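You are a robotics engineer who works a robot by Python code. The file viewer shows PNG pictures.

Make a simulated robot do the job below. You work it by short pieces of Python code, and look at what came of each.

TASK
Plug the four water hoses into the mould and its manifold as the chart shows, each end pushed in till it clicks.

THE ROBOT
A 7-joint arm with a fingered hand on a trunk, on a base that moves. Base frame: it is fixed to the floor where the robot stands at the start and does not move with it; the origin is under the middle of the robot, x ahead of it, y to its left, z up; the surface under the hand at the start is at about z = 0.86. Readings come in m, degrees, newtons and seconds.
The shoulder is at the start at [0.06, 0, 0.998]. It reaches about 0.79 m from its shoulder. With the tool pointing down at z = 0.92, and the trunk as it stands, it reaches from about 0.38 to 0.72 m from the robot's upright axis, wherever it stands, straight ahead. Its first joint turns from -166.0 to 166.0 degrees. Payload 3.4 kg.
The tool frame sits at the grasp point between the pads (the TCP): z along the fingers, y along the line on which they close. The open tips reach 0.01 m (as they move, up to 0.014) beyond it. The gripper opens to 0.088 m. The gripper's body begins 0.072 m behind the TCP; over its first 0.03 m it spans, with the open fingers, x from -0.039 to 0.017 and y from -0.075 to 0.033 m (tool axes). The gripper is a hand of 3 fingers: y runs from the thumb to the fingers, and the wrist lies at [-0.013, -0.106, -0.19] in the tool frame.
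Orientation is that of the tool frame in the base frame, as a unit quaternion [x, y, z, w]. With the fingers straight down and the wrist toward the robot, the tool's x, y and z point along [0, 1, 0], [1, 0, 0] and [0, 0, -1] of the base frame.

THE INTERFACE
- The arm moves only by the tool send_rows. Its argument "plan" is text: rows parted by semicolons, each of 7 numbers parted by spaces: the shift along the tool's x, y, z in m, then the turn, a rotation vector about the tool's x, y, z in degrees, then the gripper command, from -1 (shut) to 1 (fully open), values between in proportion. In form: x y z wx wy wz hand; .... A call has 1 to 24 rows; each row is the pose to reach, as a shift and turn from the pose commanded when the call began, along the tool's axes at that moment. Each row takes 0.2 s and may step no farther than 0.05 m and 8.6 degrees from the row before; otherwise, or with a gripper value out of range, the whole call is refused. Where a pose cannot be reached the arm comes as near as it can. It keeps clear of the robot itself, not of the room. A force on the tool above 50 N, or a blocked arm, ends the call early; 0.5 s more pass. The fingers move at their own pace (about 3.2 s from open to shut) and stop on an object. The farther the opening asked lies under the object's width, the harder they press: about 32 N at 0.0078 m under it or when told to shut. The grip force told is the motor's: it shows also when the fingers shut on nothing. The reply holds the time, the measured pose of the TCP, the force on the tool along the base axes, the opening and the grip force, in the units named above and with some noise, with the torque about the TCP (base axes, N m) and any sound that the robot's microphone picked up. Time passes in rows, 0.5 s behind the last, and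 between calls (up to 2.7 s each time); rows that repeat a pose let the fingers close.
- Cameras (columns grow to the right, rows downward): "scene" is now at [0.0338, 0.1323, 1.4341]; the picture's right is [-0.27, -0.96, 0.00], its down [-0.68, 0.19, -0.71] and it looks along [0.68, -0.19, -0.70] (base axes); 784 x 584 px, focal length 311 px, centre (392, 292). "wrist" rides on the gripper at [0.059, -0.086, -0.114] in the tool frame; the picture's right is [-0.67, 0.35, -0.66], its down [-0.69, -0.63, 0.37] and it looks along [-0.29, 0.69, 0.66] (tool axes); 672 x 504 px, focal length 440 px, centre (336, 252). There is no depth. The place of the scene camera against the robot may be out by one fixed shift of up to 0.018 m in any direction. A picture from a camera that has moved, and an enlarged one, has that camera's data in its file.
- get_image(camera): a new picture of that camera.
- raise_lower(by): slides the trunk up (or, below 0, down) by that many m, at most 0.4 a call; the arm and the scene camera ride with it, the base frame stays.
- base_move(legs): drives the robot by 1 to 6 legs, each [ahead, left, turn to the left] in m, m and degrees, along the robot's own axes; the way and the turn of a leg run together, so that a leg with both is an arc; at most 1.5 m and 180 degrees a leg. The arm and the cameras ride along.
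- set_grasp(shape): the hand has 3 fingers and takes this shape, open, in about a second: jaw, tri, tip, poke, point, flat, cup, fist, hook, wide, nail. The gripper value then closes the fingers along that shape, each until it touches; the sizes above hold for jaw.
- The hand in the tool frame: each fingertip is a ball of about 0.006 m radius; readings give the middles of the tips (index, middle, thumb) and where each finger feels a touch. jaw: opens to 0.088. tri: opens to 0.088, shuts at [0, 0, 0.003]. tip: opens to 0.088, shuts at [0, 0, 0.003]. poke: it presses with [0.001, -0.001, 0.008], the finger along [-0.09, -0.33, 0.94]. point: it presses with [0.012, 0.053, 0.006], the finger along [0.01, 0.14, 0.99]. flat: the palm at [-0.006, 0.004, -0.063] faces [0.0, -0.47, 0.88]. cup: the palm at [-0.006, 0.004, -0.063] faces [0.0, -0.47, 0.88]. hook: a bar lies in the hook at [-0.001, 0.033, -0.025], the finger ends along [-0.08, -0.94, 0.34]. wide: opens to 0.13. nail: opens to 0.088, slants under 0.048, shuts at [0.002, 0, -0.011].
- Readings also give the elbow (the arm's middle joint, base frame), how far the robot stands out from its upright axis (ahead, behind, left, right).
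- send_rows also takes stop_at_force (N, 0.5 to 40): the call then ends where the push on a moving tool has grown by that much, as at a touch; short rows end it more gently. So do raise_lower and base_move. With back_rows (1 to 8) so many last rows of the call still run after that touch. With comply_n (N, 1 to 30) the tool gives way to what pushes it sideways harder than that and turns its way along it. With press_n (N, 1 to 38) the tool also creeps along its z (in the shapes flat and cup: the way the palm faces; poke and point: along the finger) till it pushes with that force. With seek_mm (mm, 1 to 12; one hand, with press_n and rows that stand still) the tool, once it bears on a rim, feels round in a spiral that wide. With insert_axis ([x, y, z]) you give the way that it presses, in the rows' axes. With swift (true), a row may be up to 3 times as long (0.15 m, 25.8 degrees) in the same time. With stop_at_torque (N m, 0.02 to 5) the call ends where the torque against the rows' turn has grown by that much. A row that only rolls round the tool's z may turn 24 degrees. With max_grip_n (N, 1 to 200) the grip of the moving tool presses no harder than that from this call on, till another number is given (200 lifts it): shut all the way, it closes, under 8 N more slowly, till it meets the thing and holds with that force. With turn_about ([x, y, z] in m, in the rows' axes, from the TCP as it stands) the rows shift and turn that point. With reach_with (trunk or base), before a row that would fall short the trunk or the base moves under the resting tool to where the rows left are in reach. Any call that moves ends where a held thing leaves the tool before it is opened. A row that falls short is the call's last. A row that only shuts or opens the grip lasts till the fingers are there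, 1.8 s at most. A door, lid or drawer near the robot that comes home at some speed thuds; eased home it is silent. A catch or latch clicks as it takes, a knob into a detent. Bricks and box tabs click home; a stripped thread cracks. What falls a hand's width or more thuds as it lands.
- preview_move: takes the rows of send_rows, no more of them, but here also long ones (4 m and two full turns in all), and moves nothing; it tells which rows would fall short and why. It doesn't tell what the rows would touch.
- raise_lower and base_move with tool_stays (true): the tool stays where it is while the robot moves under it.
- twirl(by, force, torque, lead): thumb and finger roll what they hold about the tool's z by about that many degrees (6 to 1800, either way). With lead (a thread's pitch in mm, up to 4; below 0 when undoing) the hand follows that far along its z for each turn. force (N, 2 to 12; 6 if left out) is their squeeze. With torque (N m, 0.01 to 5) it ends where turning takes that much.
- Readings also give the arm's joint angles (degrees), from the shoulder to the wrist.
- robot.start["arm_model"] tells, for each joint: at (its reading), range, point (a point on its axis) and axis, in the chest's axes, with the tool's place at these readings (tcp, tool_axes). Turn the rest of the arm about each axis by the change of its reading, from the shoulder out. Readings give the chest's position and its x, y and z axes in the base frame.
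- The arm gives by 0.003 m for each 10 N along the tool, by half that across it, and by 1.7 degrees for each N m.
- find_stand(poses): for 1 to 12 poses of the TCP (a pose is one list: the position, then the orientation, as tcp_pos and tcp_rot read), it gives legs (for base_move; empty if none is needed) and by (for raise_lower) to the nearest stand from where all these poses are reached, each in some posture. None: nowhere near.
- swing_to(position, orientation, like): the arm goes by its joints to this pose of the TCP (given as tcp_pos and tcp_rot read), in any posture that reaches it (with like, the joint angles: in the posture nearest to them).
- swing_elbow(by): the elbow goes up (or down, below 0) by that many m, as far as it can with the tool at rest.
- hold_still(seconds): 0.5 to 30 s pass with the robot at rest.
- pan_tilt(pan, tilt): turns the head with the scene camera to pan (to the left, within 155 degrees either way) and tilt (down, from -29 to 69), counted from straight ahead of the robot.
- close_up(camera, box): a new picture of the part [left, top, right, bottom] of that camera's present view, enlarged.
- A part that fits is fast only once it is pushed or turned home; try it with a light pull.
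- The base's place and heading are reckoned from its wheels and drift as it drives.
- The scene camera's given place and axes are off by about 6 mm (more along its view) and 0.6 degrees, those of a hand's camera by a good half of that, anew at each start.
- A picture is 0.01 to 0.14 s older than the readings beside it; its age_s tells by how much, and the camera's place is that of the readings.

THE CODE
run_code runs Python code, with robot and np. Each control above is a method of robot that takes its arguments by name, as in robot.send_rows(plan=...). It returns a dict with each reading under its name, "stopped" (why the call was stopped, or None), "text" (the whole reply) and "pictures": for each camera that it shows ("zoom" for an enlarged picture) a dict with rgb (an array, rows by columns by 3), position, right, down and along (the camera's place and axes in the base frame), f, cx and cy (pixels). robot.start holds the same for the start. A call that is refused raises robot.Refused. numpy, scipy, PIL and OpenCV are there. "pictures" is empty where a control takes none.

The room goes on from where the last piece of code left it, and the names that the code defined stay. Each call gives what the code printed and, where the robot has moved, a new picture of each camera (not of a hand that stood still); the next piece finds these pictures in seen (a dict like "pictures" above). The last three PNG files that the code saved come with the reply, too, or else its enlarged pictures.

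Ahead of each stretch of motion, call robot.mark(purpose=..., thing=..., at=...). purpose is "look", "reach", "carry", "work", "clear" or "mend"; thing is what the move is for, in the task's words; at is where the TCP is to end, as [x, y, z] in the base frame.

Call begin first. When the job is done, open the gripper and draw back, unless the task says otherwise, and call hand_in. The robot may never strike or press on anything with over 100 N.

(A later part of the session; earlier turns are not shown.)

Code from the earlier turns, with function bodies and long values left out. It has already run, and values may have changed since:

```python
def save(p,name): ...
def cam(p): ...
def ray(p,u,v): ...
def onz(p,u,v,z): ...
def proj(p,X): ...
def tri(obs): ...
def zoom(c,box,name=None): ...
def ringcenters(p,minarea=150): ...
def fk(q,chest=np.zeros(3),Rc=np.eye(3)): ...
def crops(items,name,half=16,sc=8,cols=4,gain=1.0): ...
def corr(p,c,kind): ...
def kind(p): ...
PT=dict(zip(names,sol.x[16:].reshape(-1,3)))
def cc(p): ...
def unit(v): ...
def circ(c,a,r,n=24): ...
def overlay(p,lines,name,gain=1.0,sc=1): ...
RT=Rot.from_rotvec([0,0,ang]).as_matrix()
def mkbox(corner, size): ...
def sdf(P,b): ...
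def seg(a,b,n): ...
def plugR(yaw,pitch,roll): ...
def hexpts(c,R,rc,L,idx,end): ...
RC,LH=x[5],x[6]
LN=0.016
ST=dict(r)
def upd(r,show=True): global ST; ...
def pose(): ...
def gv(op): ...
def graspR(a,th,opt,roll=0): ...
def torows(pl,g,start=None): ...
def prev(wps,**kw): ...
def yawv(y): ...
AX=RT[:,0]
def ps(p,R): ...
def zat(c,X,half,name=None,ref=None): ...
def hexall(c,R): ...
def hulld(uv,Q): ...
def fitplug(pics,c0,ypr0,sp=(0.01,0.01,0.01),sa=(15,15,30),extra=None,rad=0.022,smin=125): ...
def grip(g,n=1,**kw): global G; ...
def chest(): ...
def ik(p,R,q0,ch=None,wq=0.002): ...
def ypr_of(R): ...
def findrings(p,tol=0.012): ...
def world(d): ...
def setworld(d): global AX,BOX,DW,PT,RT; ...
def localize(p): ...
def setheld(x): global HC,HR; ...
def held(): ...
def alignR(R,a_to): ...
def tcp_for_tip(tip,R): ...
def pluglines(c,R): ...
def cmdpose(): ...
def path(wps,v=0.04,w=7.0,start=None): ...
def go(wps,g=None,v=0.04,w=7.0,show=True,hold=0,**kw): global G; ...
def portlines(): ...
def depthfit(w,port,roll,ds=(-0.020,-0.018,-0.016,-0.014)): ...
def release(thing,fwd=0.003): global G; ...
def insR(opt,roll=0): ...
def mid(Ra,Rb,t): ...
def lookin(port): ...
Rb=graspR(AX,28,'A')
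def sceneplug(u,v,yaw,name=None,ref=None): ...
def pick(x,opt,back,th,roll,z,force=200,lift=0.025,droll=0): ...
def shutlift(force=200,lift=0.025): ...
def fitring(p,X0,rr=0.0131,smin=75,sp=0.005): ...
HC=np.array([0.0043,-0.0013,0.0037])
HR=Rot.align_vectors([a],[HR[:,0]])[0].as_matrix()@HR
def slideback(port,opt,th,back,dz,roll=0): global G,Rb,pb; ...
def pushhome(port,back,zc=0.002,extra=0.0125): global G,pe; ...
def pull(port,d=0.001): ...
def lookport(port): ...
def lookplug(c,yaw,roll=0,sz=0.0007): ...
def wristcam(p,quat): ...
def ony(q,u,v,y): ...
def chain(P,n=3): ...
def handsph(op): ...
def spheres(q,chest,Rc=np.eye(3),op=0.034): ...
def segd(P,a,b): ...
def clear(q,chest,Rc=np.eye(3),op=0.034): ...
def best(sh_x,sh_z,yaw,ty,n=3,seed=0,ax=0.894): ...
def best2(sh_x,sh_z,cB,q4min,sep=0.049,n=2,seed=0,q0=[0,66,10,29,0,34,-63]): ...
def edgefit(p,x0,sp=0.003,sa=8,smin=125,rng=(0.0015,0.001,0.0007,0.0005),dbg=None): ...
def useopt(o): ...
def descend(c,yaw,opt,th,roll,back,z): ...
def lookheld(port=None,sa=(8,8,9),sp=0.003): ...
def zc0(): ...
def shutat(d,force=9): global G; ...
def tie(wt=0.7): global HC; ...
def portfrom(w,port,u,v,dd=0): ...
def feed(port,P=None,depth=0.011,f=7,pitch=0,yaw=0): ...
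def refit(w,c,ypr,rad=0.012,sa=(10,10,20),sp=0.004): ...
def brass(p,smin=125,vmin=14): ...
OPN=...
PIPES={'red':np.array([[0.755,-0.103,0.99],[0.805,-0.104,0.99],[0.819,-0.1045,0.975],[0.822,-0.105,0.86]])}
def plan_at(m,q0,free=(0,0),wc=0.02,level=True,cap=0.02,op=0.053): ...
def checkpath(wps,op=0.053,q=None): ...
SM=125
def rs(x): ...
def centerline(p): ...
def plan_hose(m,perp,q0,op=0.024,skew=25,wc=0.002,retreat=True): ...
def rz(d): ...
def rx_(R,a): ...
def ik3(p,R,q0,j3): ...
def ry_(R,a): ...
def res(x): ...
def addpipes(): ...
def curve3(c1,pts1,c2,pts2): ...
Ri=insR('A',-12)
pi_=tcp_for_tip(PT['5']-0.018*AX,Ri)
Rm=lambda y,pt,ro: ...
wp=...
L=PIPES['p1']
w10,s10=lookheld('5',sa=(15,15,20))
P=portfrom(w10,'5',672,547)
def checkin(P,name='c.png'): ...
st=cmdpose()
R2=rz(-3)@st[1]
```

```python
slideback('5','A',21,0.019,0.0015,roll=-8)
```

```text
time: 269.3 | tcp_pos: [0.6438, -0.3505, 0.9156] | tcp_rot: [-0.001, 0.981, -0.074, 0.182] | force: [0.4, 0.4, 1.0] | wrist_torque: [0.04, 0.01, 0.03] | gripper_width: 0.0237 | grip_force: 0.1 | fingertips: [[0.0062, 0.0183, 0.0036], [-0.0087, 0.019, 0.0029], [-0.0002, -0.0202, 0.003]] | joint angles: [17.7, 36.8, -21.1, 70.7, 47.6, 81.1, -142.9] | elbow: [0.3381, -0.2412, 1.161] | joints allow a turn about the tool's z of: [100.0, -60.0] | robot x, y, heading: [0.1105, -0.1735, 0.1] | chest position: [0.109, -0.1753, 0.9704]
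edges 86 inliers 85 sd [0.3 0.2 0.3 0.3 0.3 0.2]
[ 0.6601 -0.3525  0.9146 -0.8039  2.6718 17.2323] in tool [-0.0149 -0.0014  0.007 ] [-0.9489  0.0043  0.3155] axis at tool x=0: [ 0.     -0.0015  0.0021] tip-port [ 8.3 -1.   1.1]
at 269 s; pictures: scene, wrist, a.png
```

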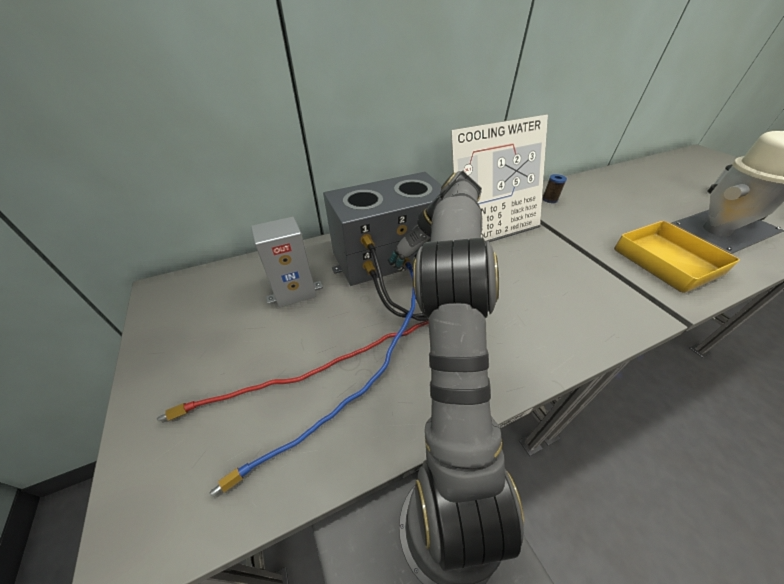

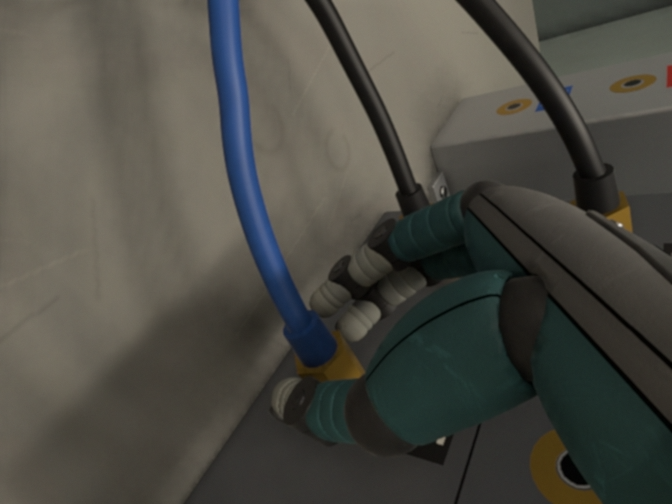

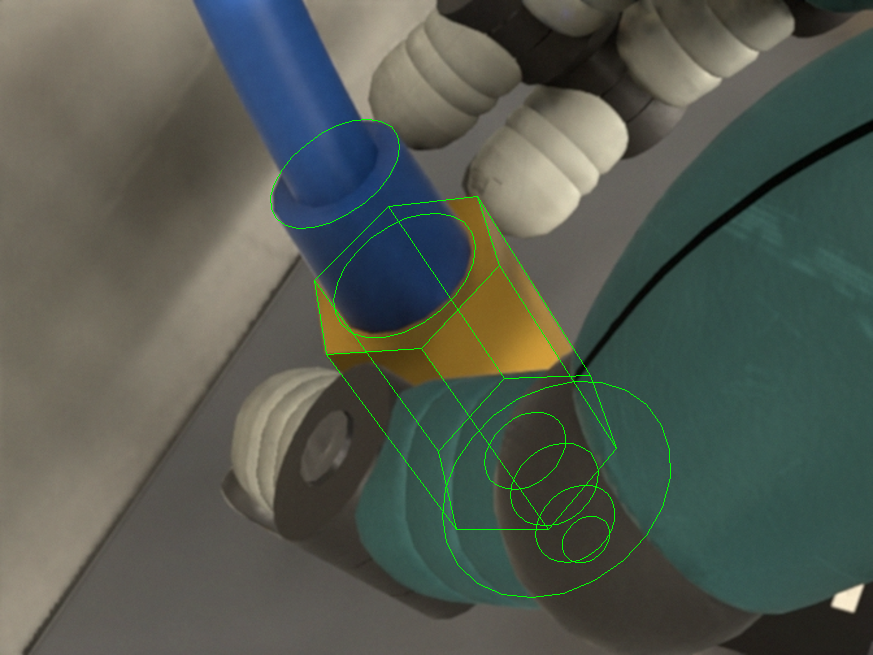

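```python
GAP=0.016-0.008
r=pushhome('5',0.019); print(r['text'][-300:])
```

```text
time: 270.5 | tcp_pos: [0.6412, -0.3519, 0.9144] | tcp_rot: [-0.001, 0.981, -0.074, 0.18] | force: [1.0, -0.2, -0.6] | mean force: [0.2, 0.16, -0.08] | wrist_torque: [0.04, -0.01, 0.01] | gripper_width: 0.0083 | grip_force: 22.3 | fingertips: [[0.0062, 0.0083, 0.0027], [-0.008, 0.0131, 0.0025], [0.0015, -0.0098, 0.0026]] | touch: [[0.0044, 0.0063, 0.002], [-0.0077, 0.0101, 0.002], [-0.0002, -0.0063, 0.0027]] | joint angles: [17.8, 36.4, -21.1, 71.4, 47.5, 80.9, -143.2] | elbow: [0.3386, -0.2417, 1.165] | joints allow a turn about the tool's z of: [100.0, -60.0] | robot x, y, heading: [0.1105, -0.1735, 0.1] | chest position: [0.109, -0.1754, 0.9704]
time: 272.1 | tcp_pos: [0.6518, -0.3509, 0.9165] | tcp_rot: [-0.004, 0.982, -0.068, 0.177] | force: [-26.0, 3.1, -5.1] | wrist_torque: [-0.02, 0.01, 0.28] | gripper_width: 0.0071 | grip_force: 31.7 | fingertips: [[0.0059, 0.0094, 0.0036], [-0.008, 0.0131, 0.0025], [0.0059, -0.007, 0.0022]] | touch: [[0.0053, 0.0078, 0.0022], [-0.0083, 0.0098, 0.0028], [0.0051, -0.0043, 0.0011]] | joint angles: [18.6, 40.5, -20.2, 64.7, 47.9, 83.4, -140.8] | elbow: [0.3491, -0.246, 1.1492] | joints allow a turn about the tool's z of: [100.0, -60.0] | robot x, y, heading: [0.1102, -0.1735, 0.1] | chest position: [0.1073, -0.1757, 0.9704] | heard: snap

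trunk travel left (down, up): [-0.444, 0.146]
robot x, y, heading: [0.1102, -0.1735, 0.1]
stands out: [0.561, 0.276, 0.265, 0.315]
chest position: [0.1073, -0.1757, 0.9704]
chest axes: [[1.0, -0.0019, 0.0029], [0.0019, 1.0, -0.0004], [-0.0029, 0.0004, 1.0]]
head pan, tilt: [-25.0, 45.0]
heard: snap
at 272 s; pictures: scene, wrist
```

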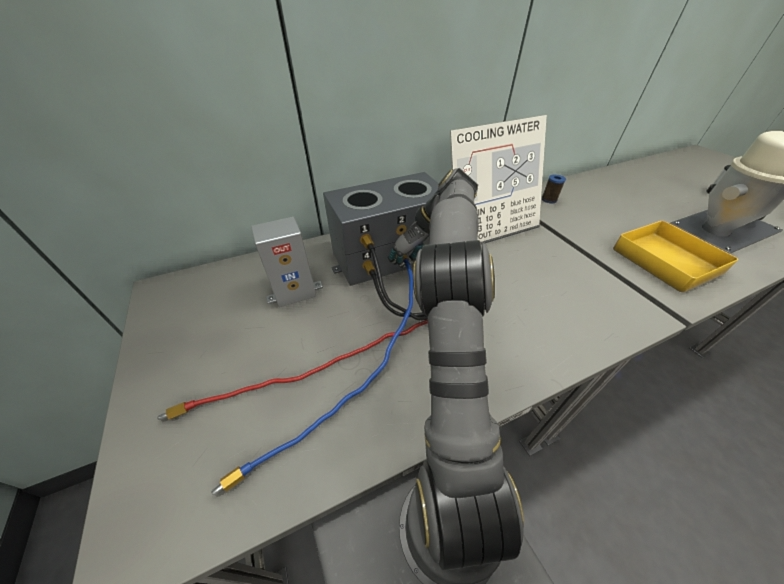

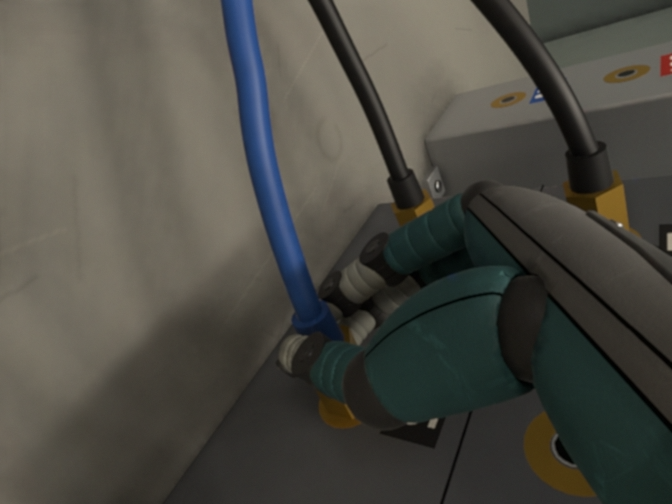

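```python
r=pull('5',0.005)
x1=sceneplug(231,480,118,'a.png')
```

```text
time: 273.9 | tcp_pos: [0.6483, -0.3508, 0.9147] | tcp_rot: [-0.002, 0.981, -0.068, 0.184] | force: [7.0, -1.6, -2.9] | wrist_torque: [-0.01, -0.12, 0.01] | gripper_width: 0.0063 | grip_force: 31.6 | fingertips: [[0.0055, 0.0079, 0.0032], [-0.0095, 0.0124, 0.0024], [0.0028, -0.0063, 0.0016]] | touch: [[0.004, 0.0072, -0.0005], [-0.0091, 0.0097, 0.0035], [0.0016, -0.0048, 0.0016]] | joint angles: [18.4, 37.6, -20.2, 69.5, 47.9, 81.3, -142.7] | elbow: [0.343, -0.2454, 1.1599] | joints allow a turn about the tool's z of: [100.0, -60.0] | robot x, y, heading: [0.1108, -0.1735, 0.1] | chest position: [0.111, -0.1748, 0.971]
edges 120 inliers 111 sd [0.1 0.1 0.3 0.3 0.6 0.1]
scene plug [  0.3472   0.0947   0.8693 104.8626  -0.0073   2.3537]
at 274 s; pictures: scene, wrist, a.png
```

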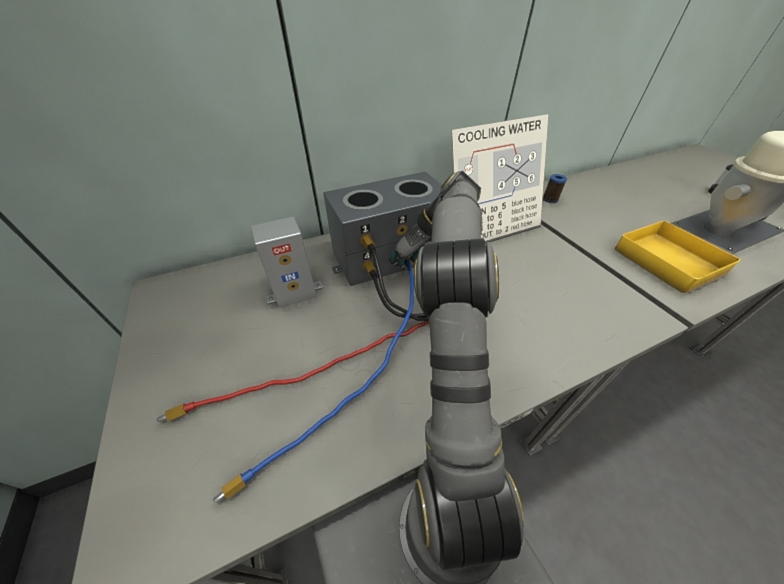

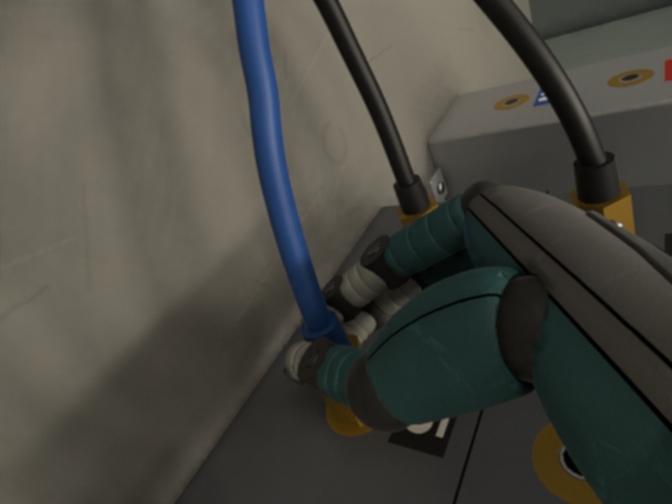

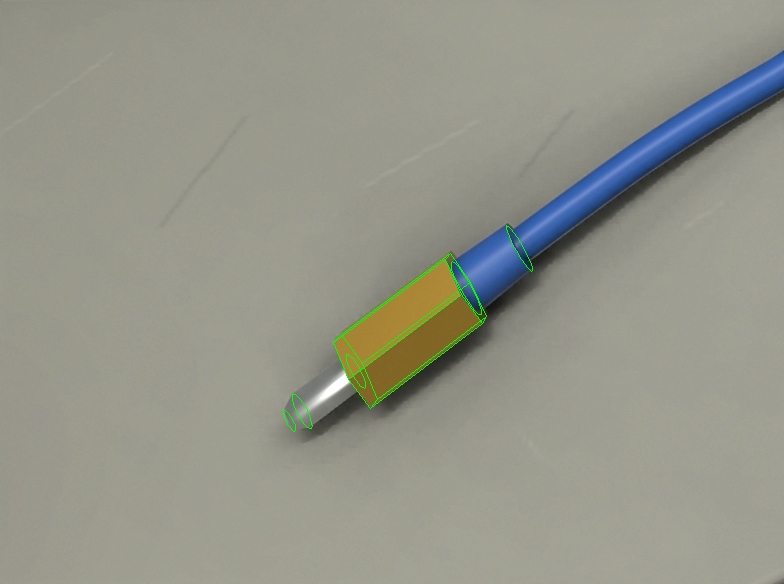

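```python
def simq(wp,q=None,n=4,start=None):
    q=np.array(ST['joint angles']) if q is None else q
    for i,(p,R) in enumerate(path(wp,v=0.01,w=3,start=start)):
        q,e=ik(p,R,q,wq=0.004)
        if n and i%n==0: print(p.round(2),q.round(),round(e,4))
    print('end',q.round(),round(e,4));return q
for th,dy in ((4,0),(4,8),(6,8),(4,12)):
    Ri=rz(dy)@graspR(AX,th,'B',0);pi_=PT['IN']-(0.014+0.007+0.002)*AX-0.002*Ri[:,2]
    q,e=ik3(pi_,Ri,[-24,32,0,77,-32,83,125],0);cl=clear(q,*chest(),op=0.028)[2]
    print(th,dy,q.round(),round(e,4),{k:round(v,4) for k,v in sorted(cl.items(),key=lambda kv:kv[1])[:3]})
c=x1[:3];yaw=x1[3];Rg=graspR(yawv(yaw+8),4,'B',2);p0=cmdpose()[0]
wp=[(p0+[-0.012,0,0.032],Rb),([0.59,-0.345,1.0],rz(-12)@Rb),([0.56,-0.24,1.025],graspR(yawv(-55),12,'A',-12)),([0.52,-0.04,1.0],graspR(yawv(92),0,'B',10)),([0.43,0.08,0.96],graspR(yawv(98),3,'B',5)),(c+[0,0,0.048],Rg)]
simq(wp,n=6);checkpath(wp,op=0.03);prev(wp);print(OPN)
```

```text
4 0 [-23.  42.  -0.  61. -35.  91. 120.] 0.0 {('palm', 'man'): 0.01, ('fing', 'man'): 0.0119, ('cam', 'man'): 0.0143}
4 8 [-24.  38.  -0.  67. -37.  85. 115.] 0.0 {('fing', 'man'): 0.0073, ('palm', 'man'): 0.0111, ('cam', 'man'): 0.0206}
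6 8 [-24.  36.  -0.  70. -37.  82. 117.] 0.0 {('fing', 'man'): 0.0081, ('palm', 'man'): 0.0136, ('cam', 'man'): 0.0224}
4 12 [-24.  36.  -0.  71. -37.  81. 113.] 0.0 {('fing', 'man'): 0.0044, ('palm', 'man'): 0.0098, ('l6', 'man'): 0.0236}
[ 0.65 -0.35  0.92] [  18.   37.  -20.   70.   48.   82. -143.] 0.0
[ 0.61 -0.35  0.97] [  17.   26.  -23.   76.   45.   83. -137.] 0.0
[ 0.58 -0.34  1.01] [  12.   14.  -25.   86.   40.   77. -123.] 0.0
[ 0.57 -0.3   1.02] [  4.   4. -23.  94.  30.  67. -96.] 0.0
[ 0.56 -0.25  1.02] [ -2.  -3. -17. 100.  15.  60. -62.] 0.0
[ 0.55 -0.19  1.02] [ -5.  -8. -10. 105.   7.  57. -38.] 0.0
[ 0.54 -0.13  1.02] [ -7. -10.  -1. 109.   1.  54. -14.] 0.0
[ 0.53 -0.07  1.01] [ -8. -10.   8. 110.  -5.  53.  10.] 0.0
[ 0.51 -0.02  1.  ] [-11. -10.  15. 112. -10.  52.  28.] 0.0
[0.48 0.04 0.98] [-14. -11.  23. 116. -13.  49.  39.] 0.0
[0.44 0.08 0.96] [-17. -14.  30. 121. -15.  45.  49.] 0.0
[0.39 0.09 0.94] [-22. -20.  31. 131. -12.  38.  47.] 0.0
end [-28. -26.  32. 139.  -9.  33.  46.] 0.0
worst (0.0188, ('fing', 'mould'), array([ 0.646, -0.351,  0.92 ])) end q [-28. -26.  32. 139.  -9.  33.  46.]
23 rows: every row is in reach
fingertips at the last pose, as now bent (base frame): [[0.35, 0.104, 0.917], [0.36, 0.093, 0.916], [0.337, 0.096, 0.918]]
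0.034
at 274 s; pictures: scene, wrist
```

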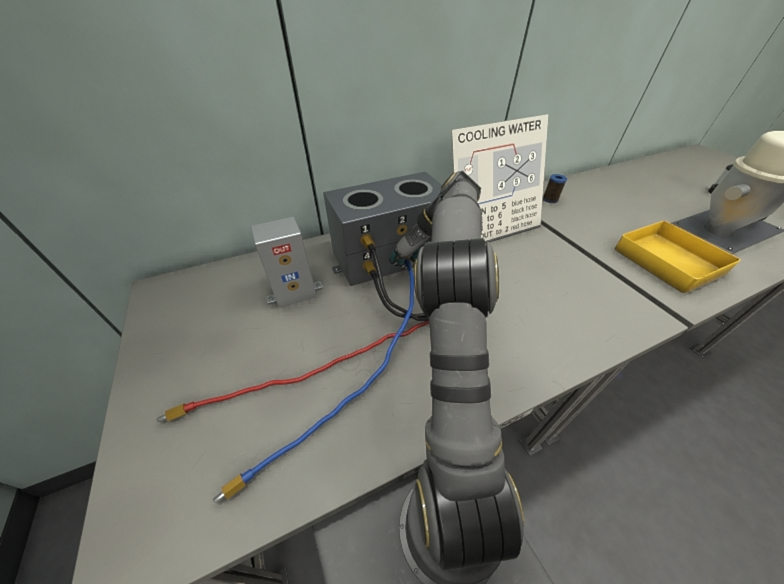

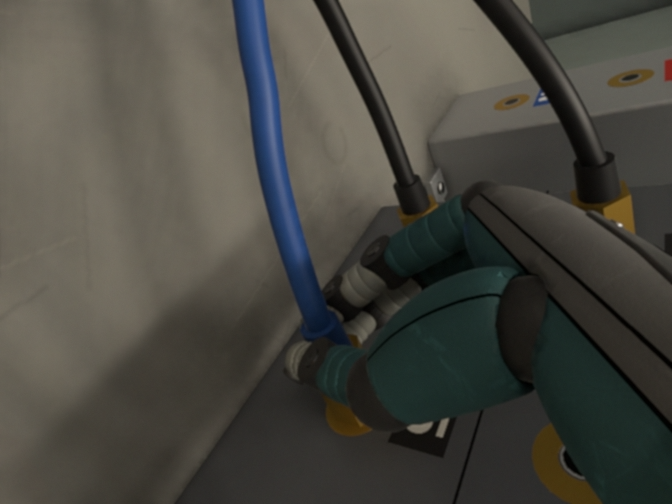

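```python
Rg=graspR(yawv(yaw+2),4,'B',2)
wp=[(p0+[-0.012,0,0.032],Rb),([0.60,-0.345,1.0],rz(-12)@Rb),([0.58,-0.24,1.025],graspR(yawv(-55),12,'A',-14)),([0.55,-0.04,1.0],graspR(yawv(86),0,'B',14)),([0.45,0.10,0.96],graspR(yawv(90),3,'B',8)),(c+[0,0,0.048],Rg)]
q=simq(wp,n=0);checkpath(wp,op=0.034)
Ri=graspR(AX,4,'B',0)
wp2=[(c+[0,0,0.003],Rg),(c+[0.005,0,0.03],Rg),([0.45,0.07,0.915],graspR(yawv(70),4,'B',2)),([0.56,-0.02,0.917],graspR(yawv(25),4,'B',0)),(PT['IN']-0.05*AX,Ri)]
simq(wp2,q,start=wp[-1]);
```

```text
end [-44. -21.  21. 138. -26.  38.  67.] 0.0
worst (0.019, ('fing', 'mould'), array([ 0.646, -0.351,  0.92 ])) end q [-44. -21.  21. 138. -26.  38.  67.]
[0.35 0.09 0.9 ] [-43. -20.  22. 140. -28.  36.  70.] 0.0
[0.35 0.09 0.87] [-39. -16.  27. 143. -35.  30.  79.] 0.0
[0.36 0.09 0.9 ] [-41. -18.  24. 138. -31.  37.  75.] 0.0
[0.39 0.09 0.91] [-36. -13.  26. 133. -34.  43.  85.] 0.0
[0.42 0.08 0.91] [-32.  -7.  26. 127. -38.  49.  93.] 0.0
[0.46 0.07 0.92] [-30.  -1.  24. 121. -41.  56. 102.] 0.0
[0.49 0.05 0.92] [-28.   4.  22. 115. -43.  62. 108.] 0.0
[0.52 0.02 0.92] [-27.   9.  20. 110. -43.  67. 114.] 0.0
[ 0.55 -0.01  0.92] [-25.  14.  16. 104. -43.  73. 119.] 0.0
[ 0.58 -0.03  0.92] [-23.  20.  13.  95. -42.  78. 122.] 0.0
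[ 0.61 -0.06  0.92] [-21.  28.  11.  84. -41.  84. 124.] 0.0
[ 0.64 -0.08  0.92] [-19.  36.   8.  72. -39.  90. 125.] 0.0
end [-19.  36.   8.  72. -39.  90. 125.] 0.0
at 274 s; pictures: none, as the robot has not moved
```

```python
release('blue hose end in port 5',fwd=0.004)
robot.mark(purpose='reach',thing='other blue hose end',at=(c+[0,0,0.002]).tolist())
r=go(wp,v=0.045,w=7.5)
SM=105
x1=lookplug(np.r_[c[:2],0.8695],yaw)
zoom('scene',[340,200,480,330],'b.png');
```

```text
time: 281.1 | tcp_pos: [0.3463, 0.0955, 0.9166] | tcp_rot: [0.597, 0.801, 0.005, -0.037] | force: [-0.1, 0.4, -0.2] | wrist_torque: [-0.01, -0.01, 0.0] | gripper_width: 0.0353 | grip_force: 0.1 | fingertips: [[0.0055, 0.0229, 0.0033], [-0.0091, 0.0235, 0.0024], [0.001, -0.0239, 0.0018]] | joint angles: [-47.4, -20.5, 17.7, 137.9, -28.2, 38.6, 68.7] | elbow: [0.1224, -0.2125, 1.2242] | joints allow a turn about the tool's z of: [130.0, -160.0] | robot x, y, heading: [0.1105, -0.1735, 0.1] | chest position: [0.1092, -0.1738, 0.97]
edges 104 inliers 104 sd [0.1 0.1 0.2 0.2 0.2 0.3]
edges 106 inliers 106 sd [0.2 0.1 0.3 0.2 0.2 0.2]
plug on table [  0.3476   0.0938   0.8693 103.7141  -2.0253   0.694 ]
at 281 s; pictures: scene, wrist, a.png, b.png
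```

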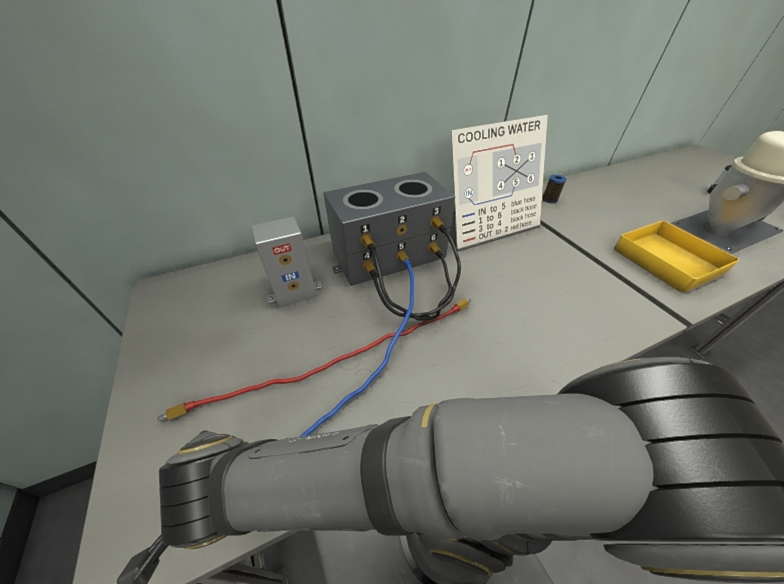

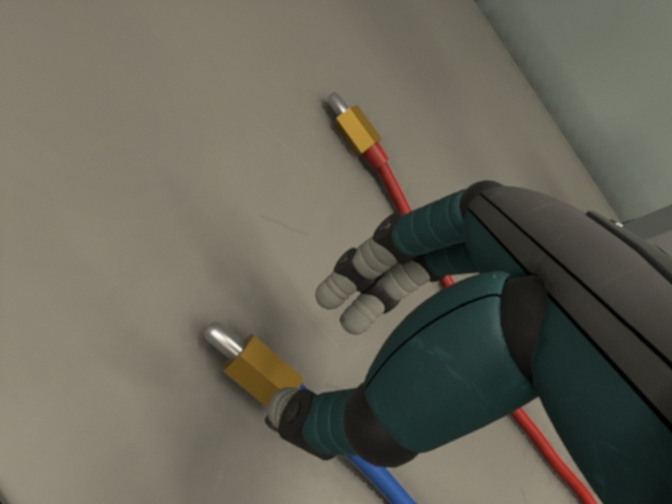

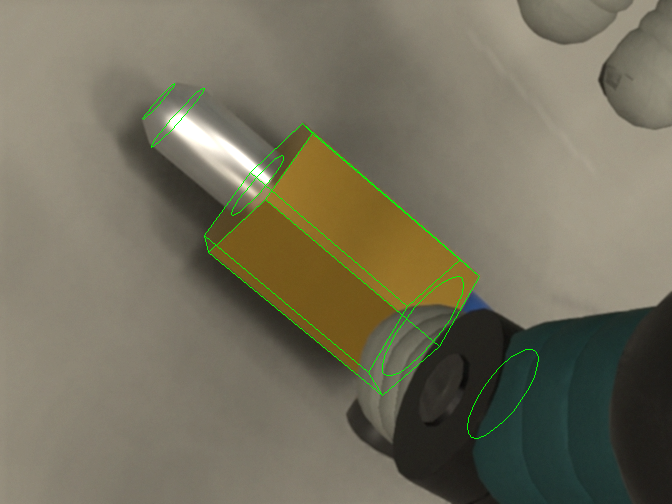

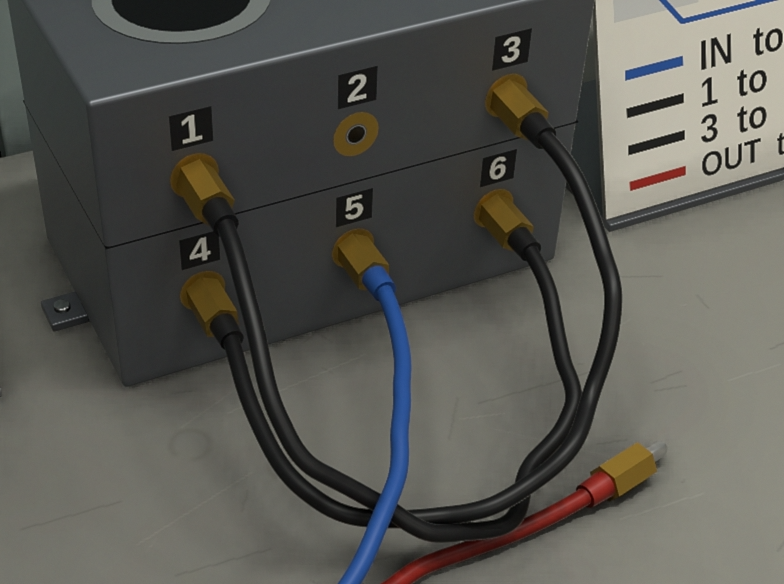

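```python
c=x1[:3];yaw=x1[3]
r=descend(c,yaw+1,'B',th=4,roll=-1,back=0.0005,z=0.8715)
wz=zat('wrist',c,100);x=refit(wz,c,x1[3:],sa=(3,3,5),sp=0.002);print(x);setheld(x);print(HC,zc0());overlay(wz,pluglines(x[:3],plugR(*x[3:])),'a.png',1.4)
```

```text
time: 282.7 | tcp_pos: [0.3484, 0.0944, 0.8693] | tcp_rot: [0.61, 0.792, 0.029, -0.022] | force: [0.6, -0.9, 0.6] | wrist_torque: [0.01, 0.02, 0.04] | gripper_width: 0.0353 | grip_force: 0.0 | fingertips: [[0.0055, 0.0229, 0.0033], [-0.0091, 0.0235, 0.0024], [0.001, -0.0239, 0.0018]] | joint angles: [-39.5, -15.8, 28.5, 144.1, -43.2, 30.4, 89.4] | elbow: [0.1252, -0.1894, 1.2272] | joints allow a turn about the tool's z of: [180.0, -10.0] | robot x, y, heading: [0.1105, -0.1735, 0.1] | chest position: [0.1092, -0.1738, 0.97]
edges 159 inliers 155 sd [0.1 0.  0.1 0.1 0.1 0.1]
[  0.3476   0.0949   0.8691 103.7921  -2.0192   0.0977]
[ 0.0006 -0.0006  0.0002] 0.00016163024212145668
at 283 s; pictures: scene, wrist, a.png
```

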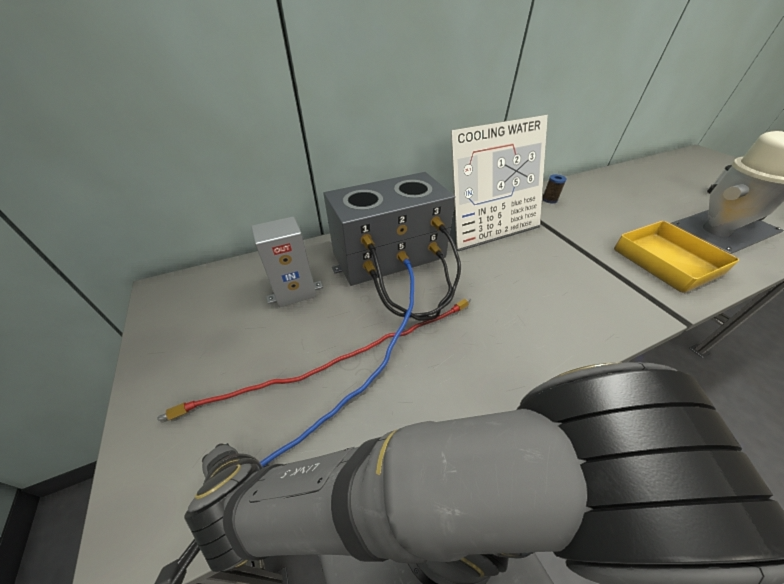

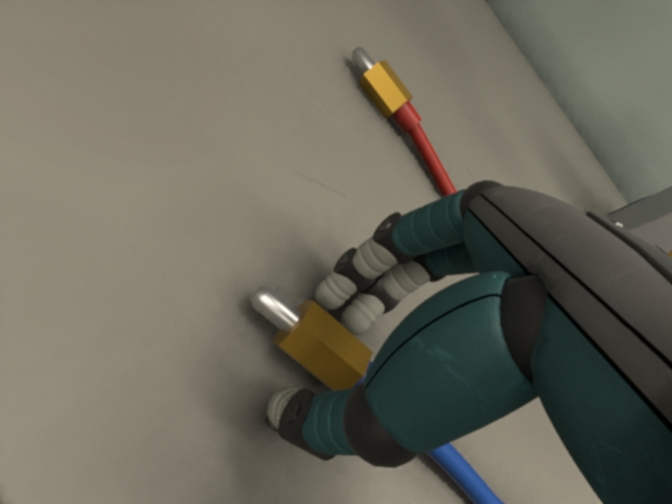

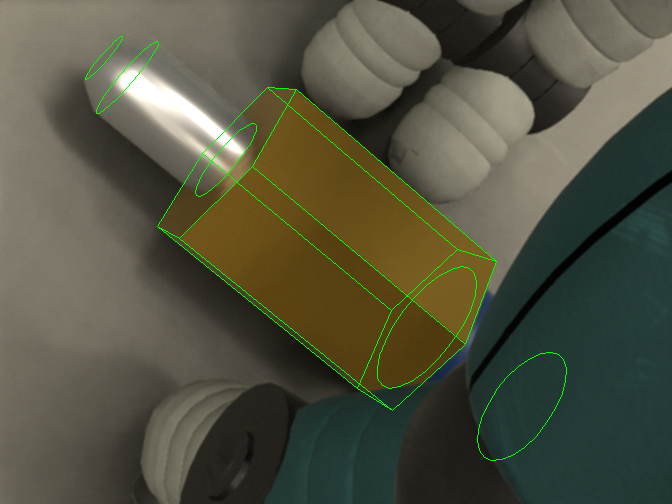

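```python
r=shutat(np.array([0,0,0.0008]),9)
useopt('B');addpipes()
robot.mark(purpose='carry',thing='blue hose end to port IN',at=(PT['IN']-0.05*AX).tolist())
st=cmdpose();Rg=st[1]
r=go([(st[0]+[0.002,0,0.012],Rg),(st[0]+[0.02,0,0.03],Rg)],v=0.013,max_grip_n=9)
w10,s10=lookheld(sa=(10,10,15));tie()
```

```text
time: 285.2 | tcp_pos: [0.3484, 0.0941, 0.8708] | tcp_rot: [0.609, 0.792, 0.028, -0.023] | force: [-0.3, -0.6, -0.1] | mean force: [-0.02, -0.13, 0.06] | wrist_torque: [0.0, 0.01, -0.02] | gripper_width: 0.0077 | grip_force: 8.7 | fingertips: [[0.0045, 0.0056, 0.0016], [-0.0089, 0.0052, 0.0011], [0.0001, -0.0047, -0.0004]] | touch: [[0.006, 0.0132, -0.0168], -, [0.0, -0.0082, -0.0177]] | joint angles: [-39.6, -15.8, 28.3, 143.9, -43.0, 30.5, 89.1] | elbow: [0.1252, -0.1894, 1.2272] | joints allow a turn about the tool's z of: [180.0, -10.0] | robot x, y, heading: [0.1105, -0.1735, 0.1] | chest position: [0.1092, -0.1738, 0.97]
time: 286.9 | tcp_pos: [0.3679, 0.0941, 0.903] | tcp_rot: [0.609, 0.792, 0.028, -0.023] | force: [0.0, 0.2, 0.4] | wrist_torque: [0.01, -0.01, 0.03] | gripper_width: 0.0017 | grip_force: 3.9 | fingertips: [[0.0057, 0.0044, 0.002], [-0.0092, 0.0024, 0.0014], [0.0001, -0.005, 0.0027]] | touch: [[0.006, 0.0134, -0.0223], -, [-0.0008, -0.0076, -0.02]] | joint angles: [-41.5, -17.7, 21.6, 139.5, -36.0, 33.3, 76.6] | elbow: [0.1216, -0.1955, 1.2303] | joints allow a turn about the tool's z of: [120.0, -160.0] | robot x, y, heading: [0.1105, -0.1735, 0.1] | chest position: [0.1093, -0.1738, 0.97]
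edges 27 inliers 18 sd [1.  0.6 0.8 3.8 4.9 1.3]
plug [  0.375    0.0991   0.9132 109.5714 -18.8275 -18.9393] in tool [ 0.0037  0.0083 -0.0099] [ 0.9182 -0.0832  0.3872] z at x=0: -0.0114
tied by -10.2 mm [ 0.0082  0.0007 -0.0182] z at x=0: -0.0217
at 287 s; pictures: scene, wrist, a.png, b.png
```

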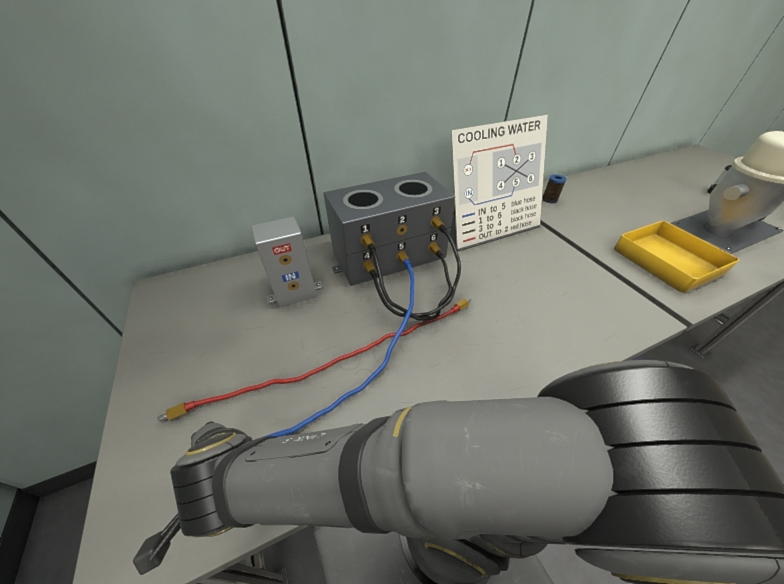

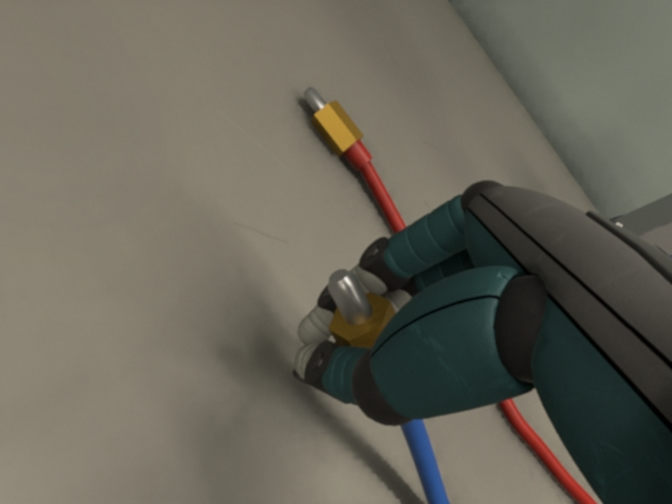

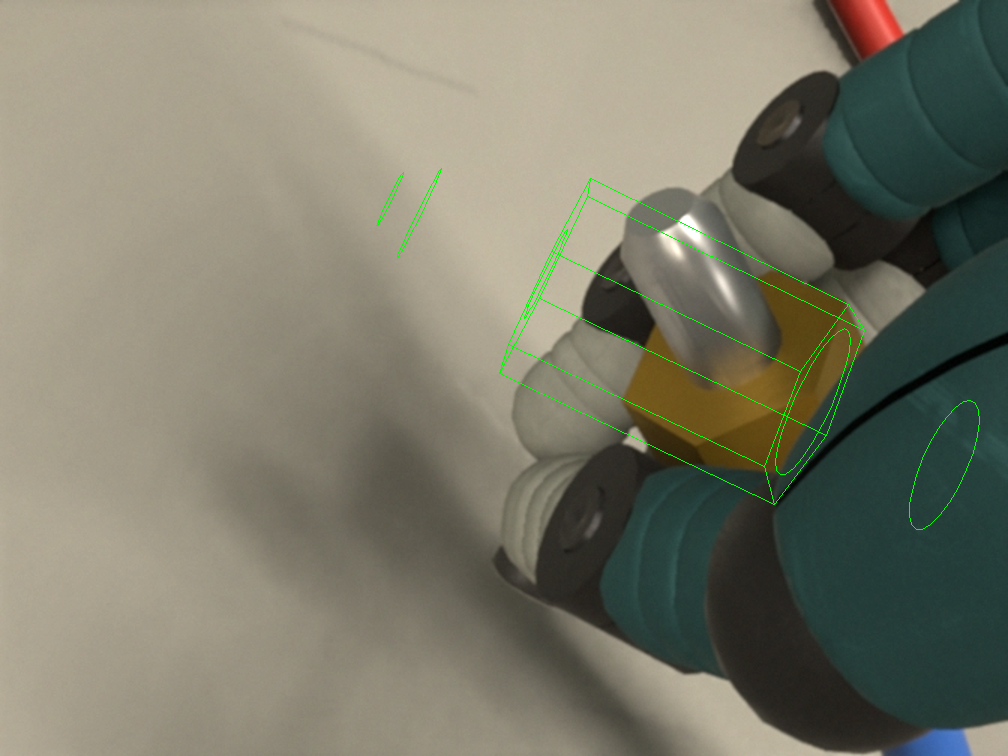

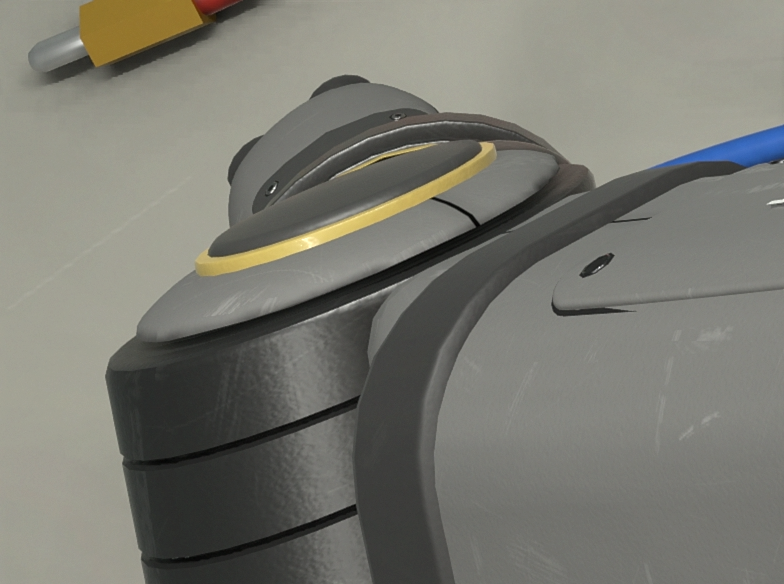

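```python
robot.mark(purpose='mend',thing='blue hose end',at=[0.352,0.095,0.874])
Rg=graspR(yawv(yaw+1),3.5,'B',10)
r=go([([0.354,0.095,0.877],Rg)],v=0.013,max_grip_n=9,show=False)
st=cmdpose();G=gv(0.033)
upd(robot.send_rows(plan=torows([(st[0],st[1])]*1,G,st)))
x1=lookplug(np.array([0.353,0.095,0.8693]),yaw)
```

```text
time: 289.8 | tcp_pos: [0.3538, 0.0965, 0.8761] | tcp_rot: [0.611, 0.786, -0.05, -0.078] | force: [-0.7, 0.3, 0.2] | mean force: [0.03, -0.41, -0.11] | wrist_torque: [0.0, 0.03, 0.01] | gripper_width: 0.0311 | grip_force: 0.0 | fingertips: [[0.0042, 0.0215, 0.0034], [-0.0104, 0.0219, 0.0029], [0.0001, -0.0224, 0.0015]] | joint angles: [-44.4, -10.9, 16.5, 135.9, -24.4, 35.7, 65.4] | elbow: [0.1509, -0.1791, 1.2327] | joints allow a turn about the tool's z of: [160.0, -20.0] | robot x, y, heading: [0.1105, -0.1735, 0.1] | chest position: [0.1093, -0.1738, 0.97]
edges 163 inliers 146 sd [0.1 0.1 0.2 0.2 0.2 0.3]
edges 145 inliers 135 sd [0.1 0.1 0.2 0.1 0.2 0.2]
plug on table [  0.3559   0.0918   0.8679 106.8636  -3.0566   1.8031]
at 290 s; pictures: scene, wrist, a.png
```

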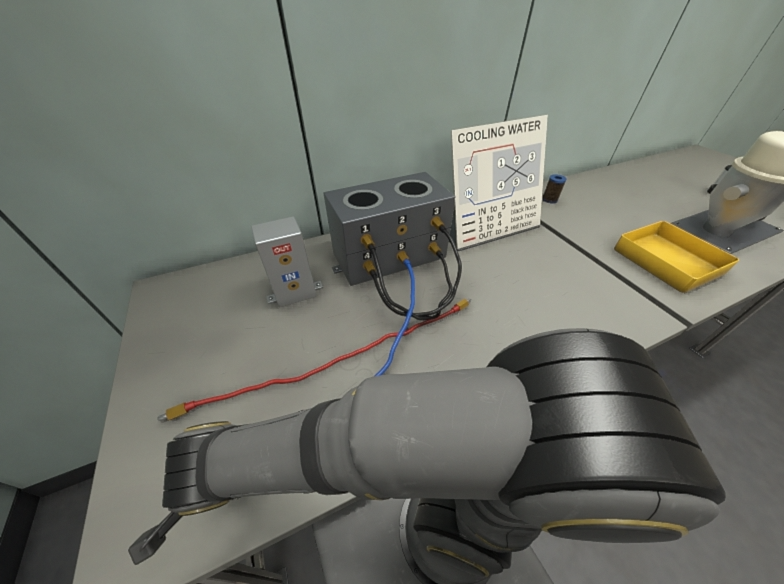

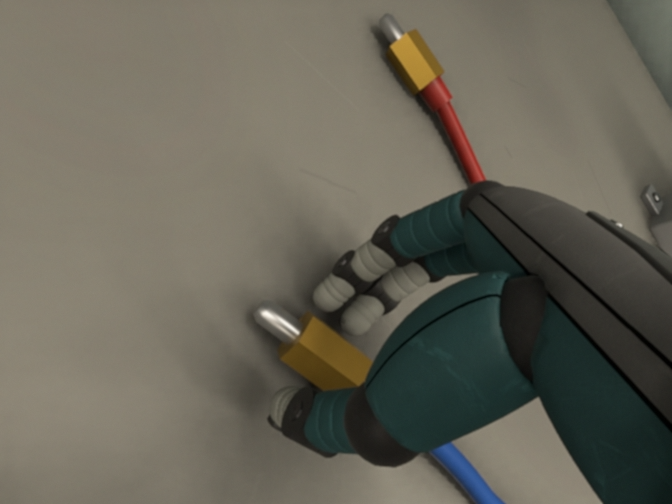

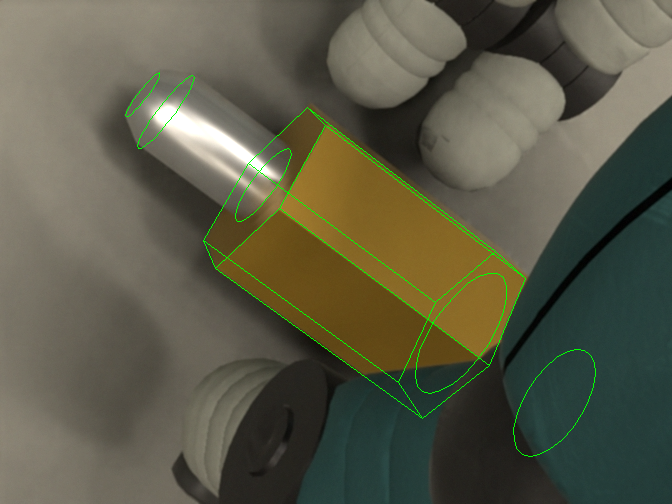

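```python
c=np.array([0.3553,0.0922,0.8688]);yaw=x1[3]
Rg=graspR(yawv(yaw),3,'B',10);err=cmdpose()[0]-pose()[0]
pg=np.r_[(c-0.0005*yawv(yaw)+0.001*Rg[:,1])[:2],0.8727]+err*0.8
r=go([(pg,Rg)],v=0.004,w=3)
r=shutat(np.array([0,0,0.0]),9)
setheld(np.r_[c,x1[3:]]);w10,s10=lookheld(sa=(8,8,20));tie()
```

```text
time: 290.9 | tcp_pos: [0.3577, 0.0901, 0.8729] | tcp_rot: [0.595, 0.798, -0.055, -0.072] | force: [-0.7, 0.1, 0.3] | wrist_torque: [-0.03, 0.02, 0.0] | gripper_width: 0.0316 | grip_force: 0.1 | fingertips: [[0.0042, 0.0215, 0.0034], [-0.0104, 0.0219, 0.0029], [0.0001, -0.0224, 0.0015]] | joint angles: [-44.4, -11.2, 15.3, 136.7, -23.9, 34.5, 61.7] | elbow: [0.1494, -0.1794, 1.2309] | joints allow a turn about the tool's z of: [170.0, -20.0] | robot x, y, heading: [0.1105, -0.1735, 0.1] | chest position: [0.1093, -0.1738, 0.97]
time: 293.4 | tcp_pos: [0.3578, 0.09, 0.8727] | tcp_rot: [0.594, 0.799, -0.055, -0.071] | force: [-0.7, 0.7, -0.2] | mean force: [0.18, 0.18, -0.14] | wrist_torque: [0.0, -0.05, -0.01] | gripper_width: 0.0157 | grip_force: 9.2 | fingertips: [[0.0059, 0.0118, 0.0035], [-0.0102, 0.0111, 0.0024], [-0.0001, -0.0154, 0.002]] | touch: [[0.0054, 0.008, 0.0021], [-0.0082, 0.0064, 0.0022], [0.0009, -0.0113, 0.0022]] | joint angles: [-44.4, -11.2, 15.3, 136.8, -23.9, 34.4, 61.7] | elbow: [0.1494, -0.1794, 1.2309] | joints allow a turn about the tool's z of: [170.0, -20.0] | robot x, y, heading: [0.1105, -0.1735, 0.1] | chest position: [0.1093, -0.1738, 0.97]
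edges 151 inliers 145 sd [0.1 0.  0.2 0.1 0.2 0.2]
plug [  0.3533   0.0896   0.8711 105.6008  -4.293   -7.2391] in tool [ 0.0008 -0.0041  0.0024] [0.9923 0.0367 0.1182] z at x=0: 0.0023
tied by 1.3 mm [ 0.0002 -0.0032  0.0036] z at x=0: 0.0036
at 293 s; pictures: scene, wrist, a.png, b.png
```

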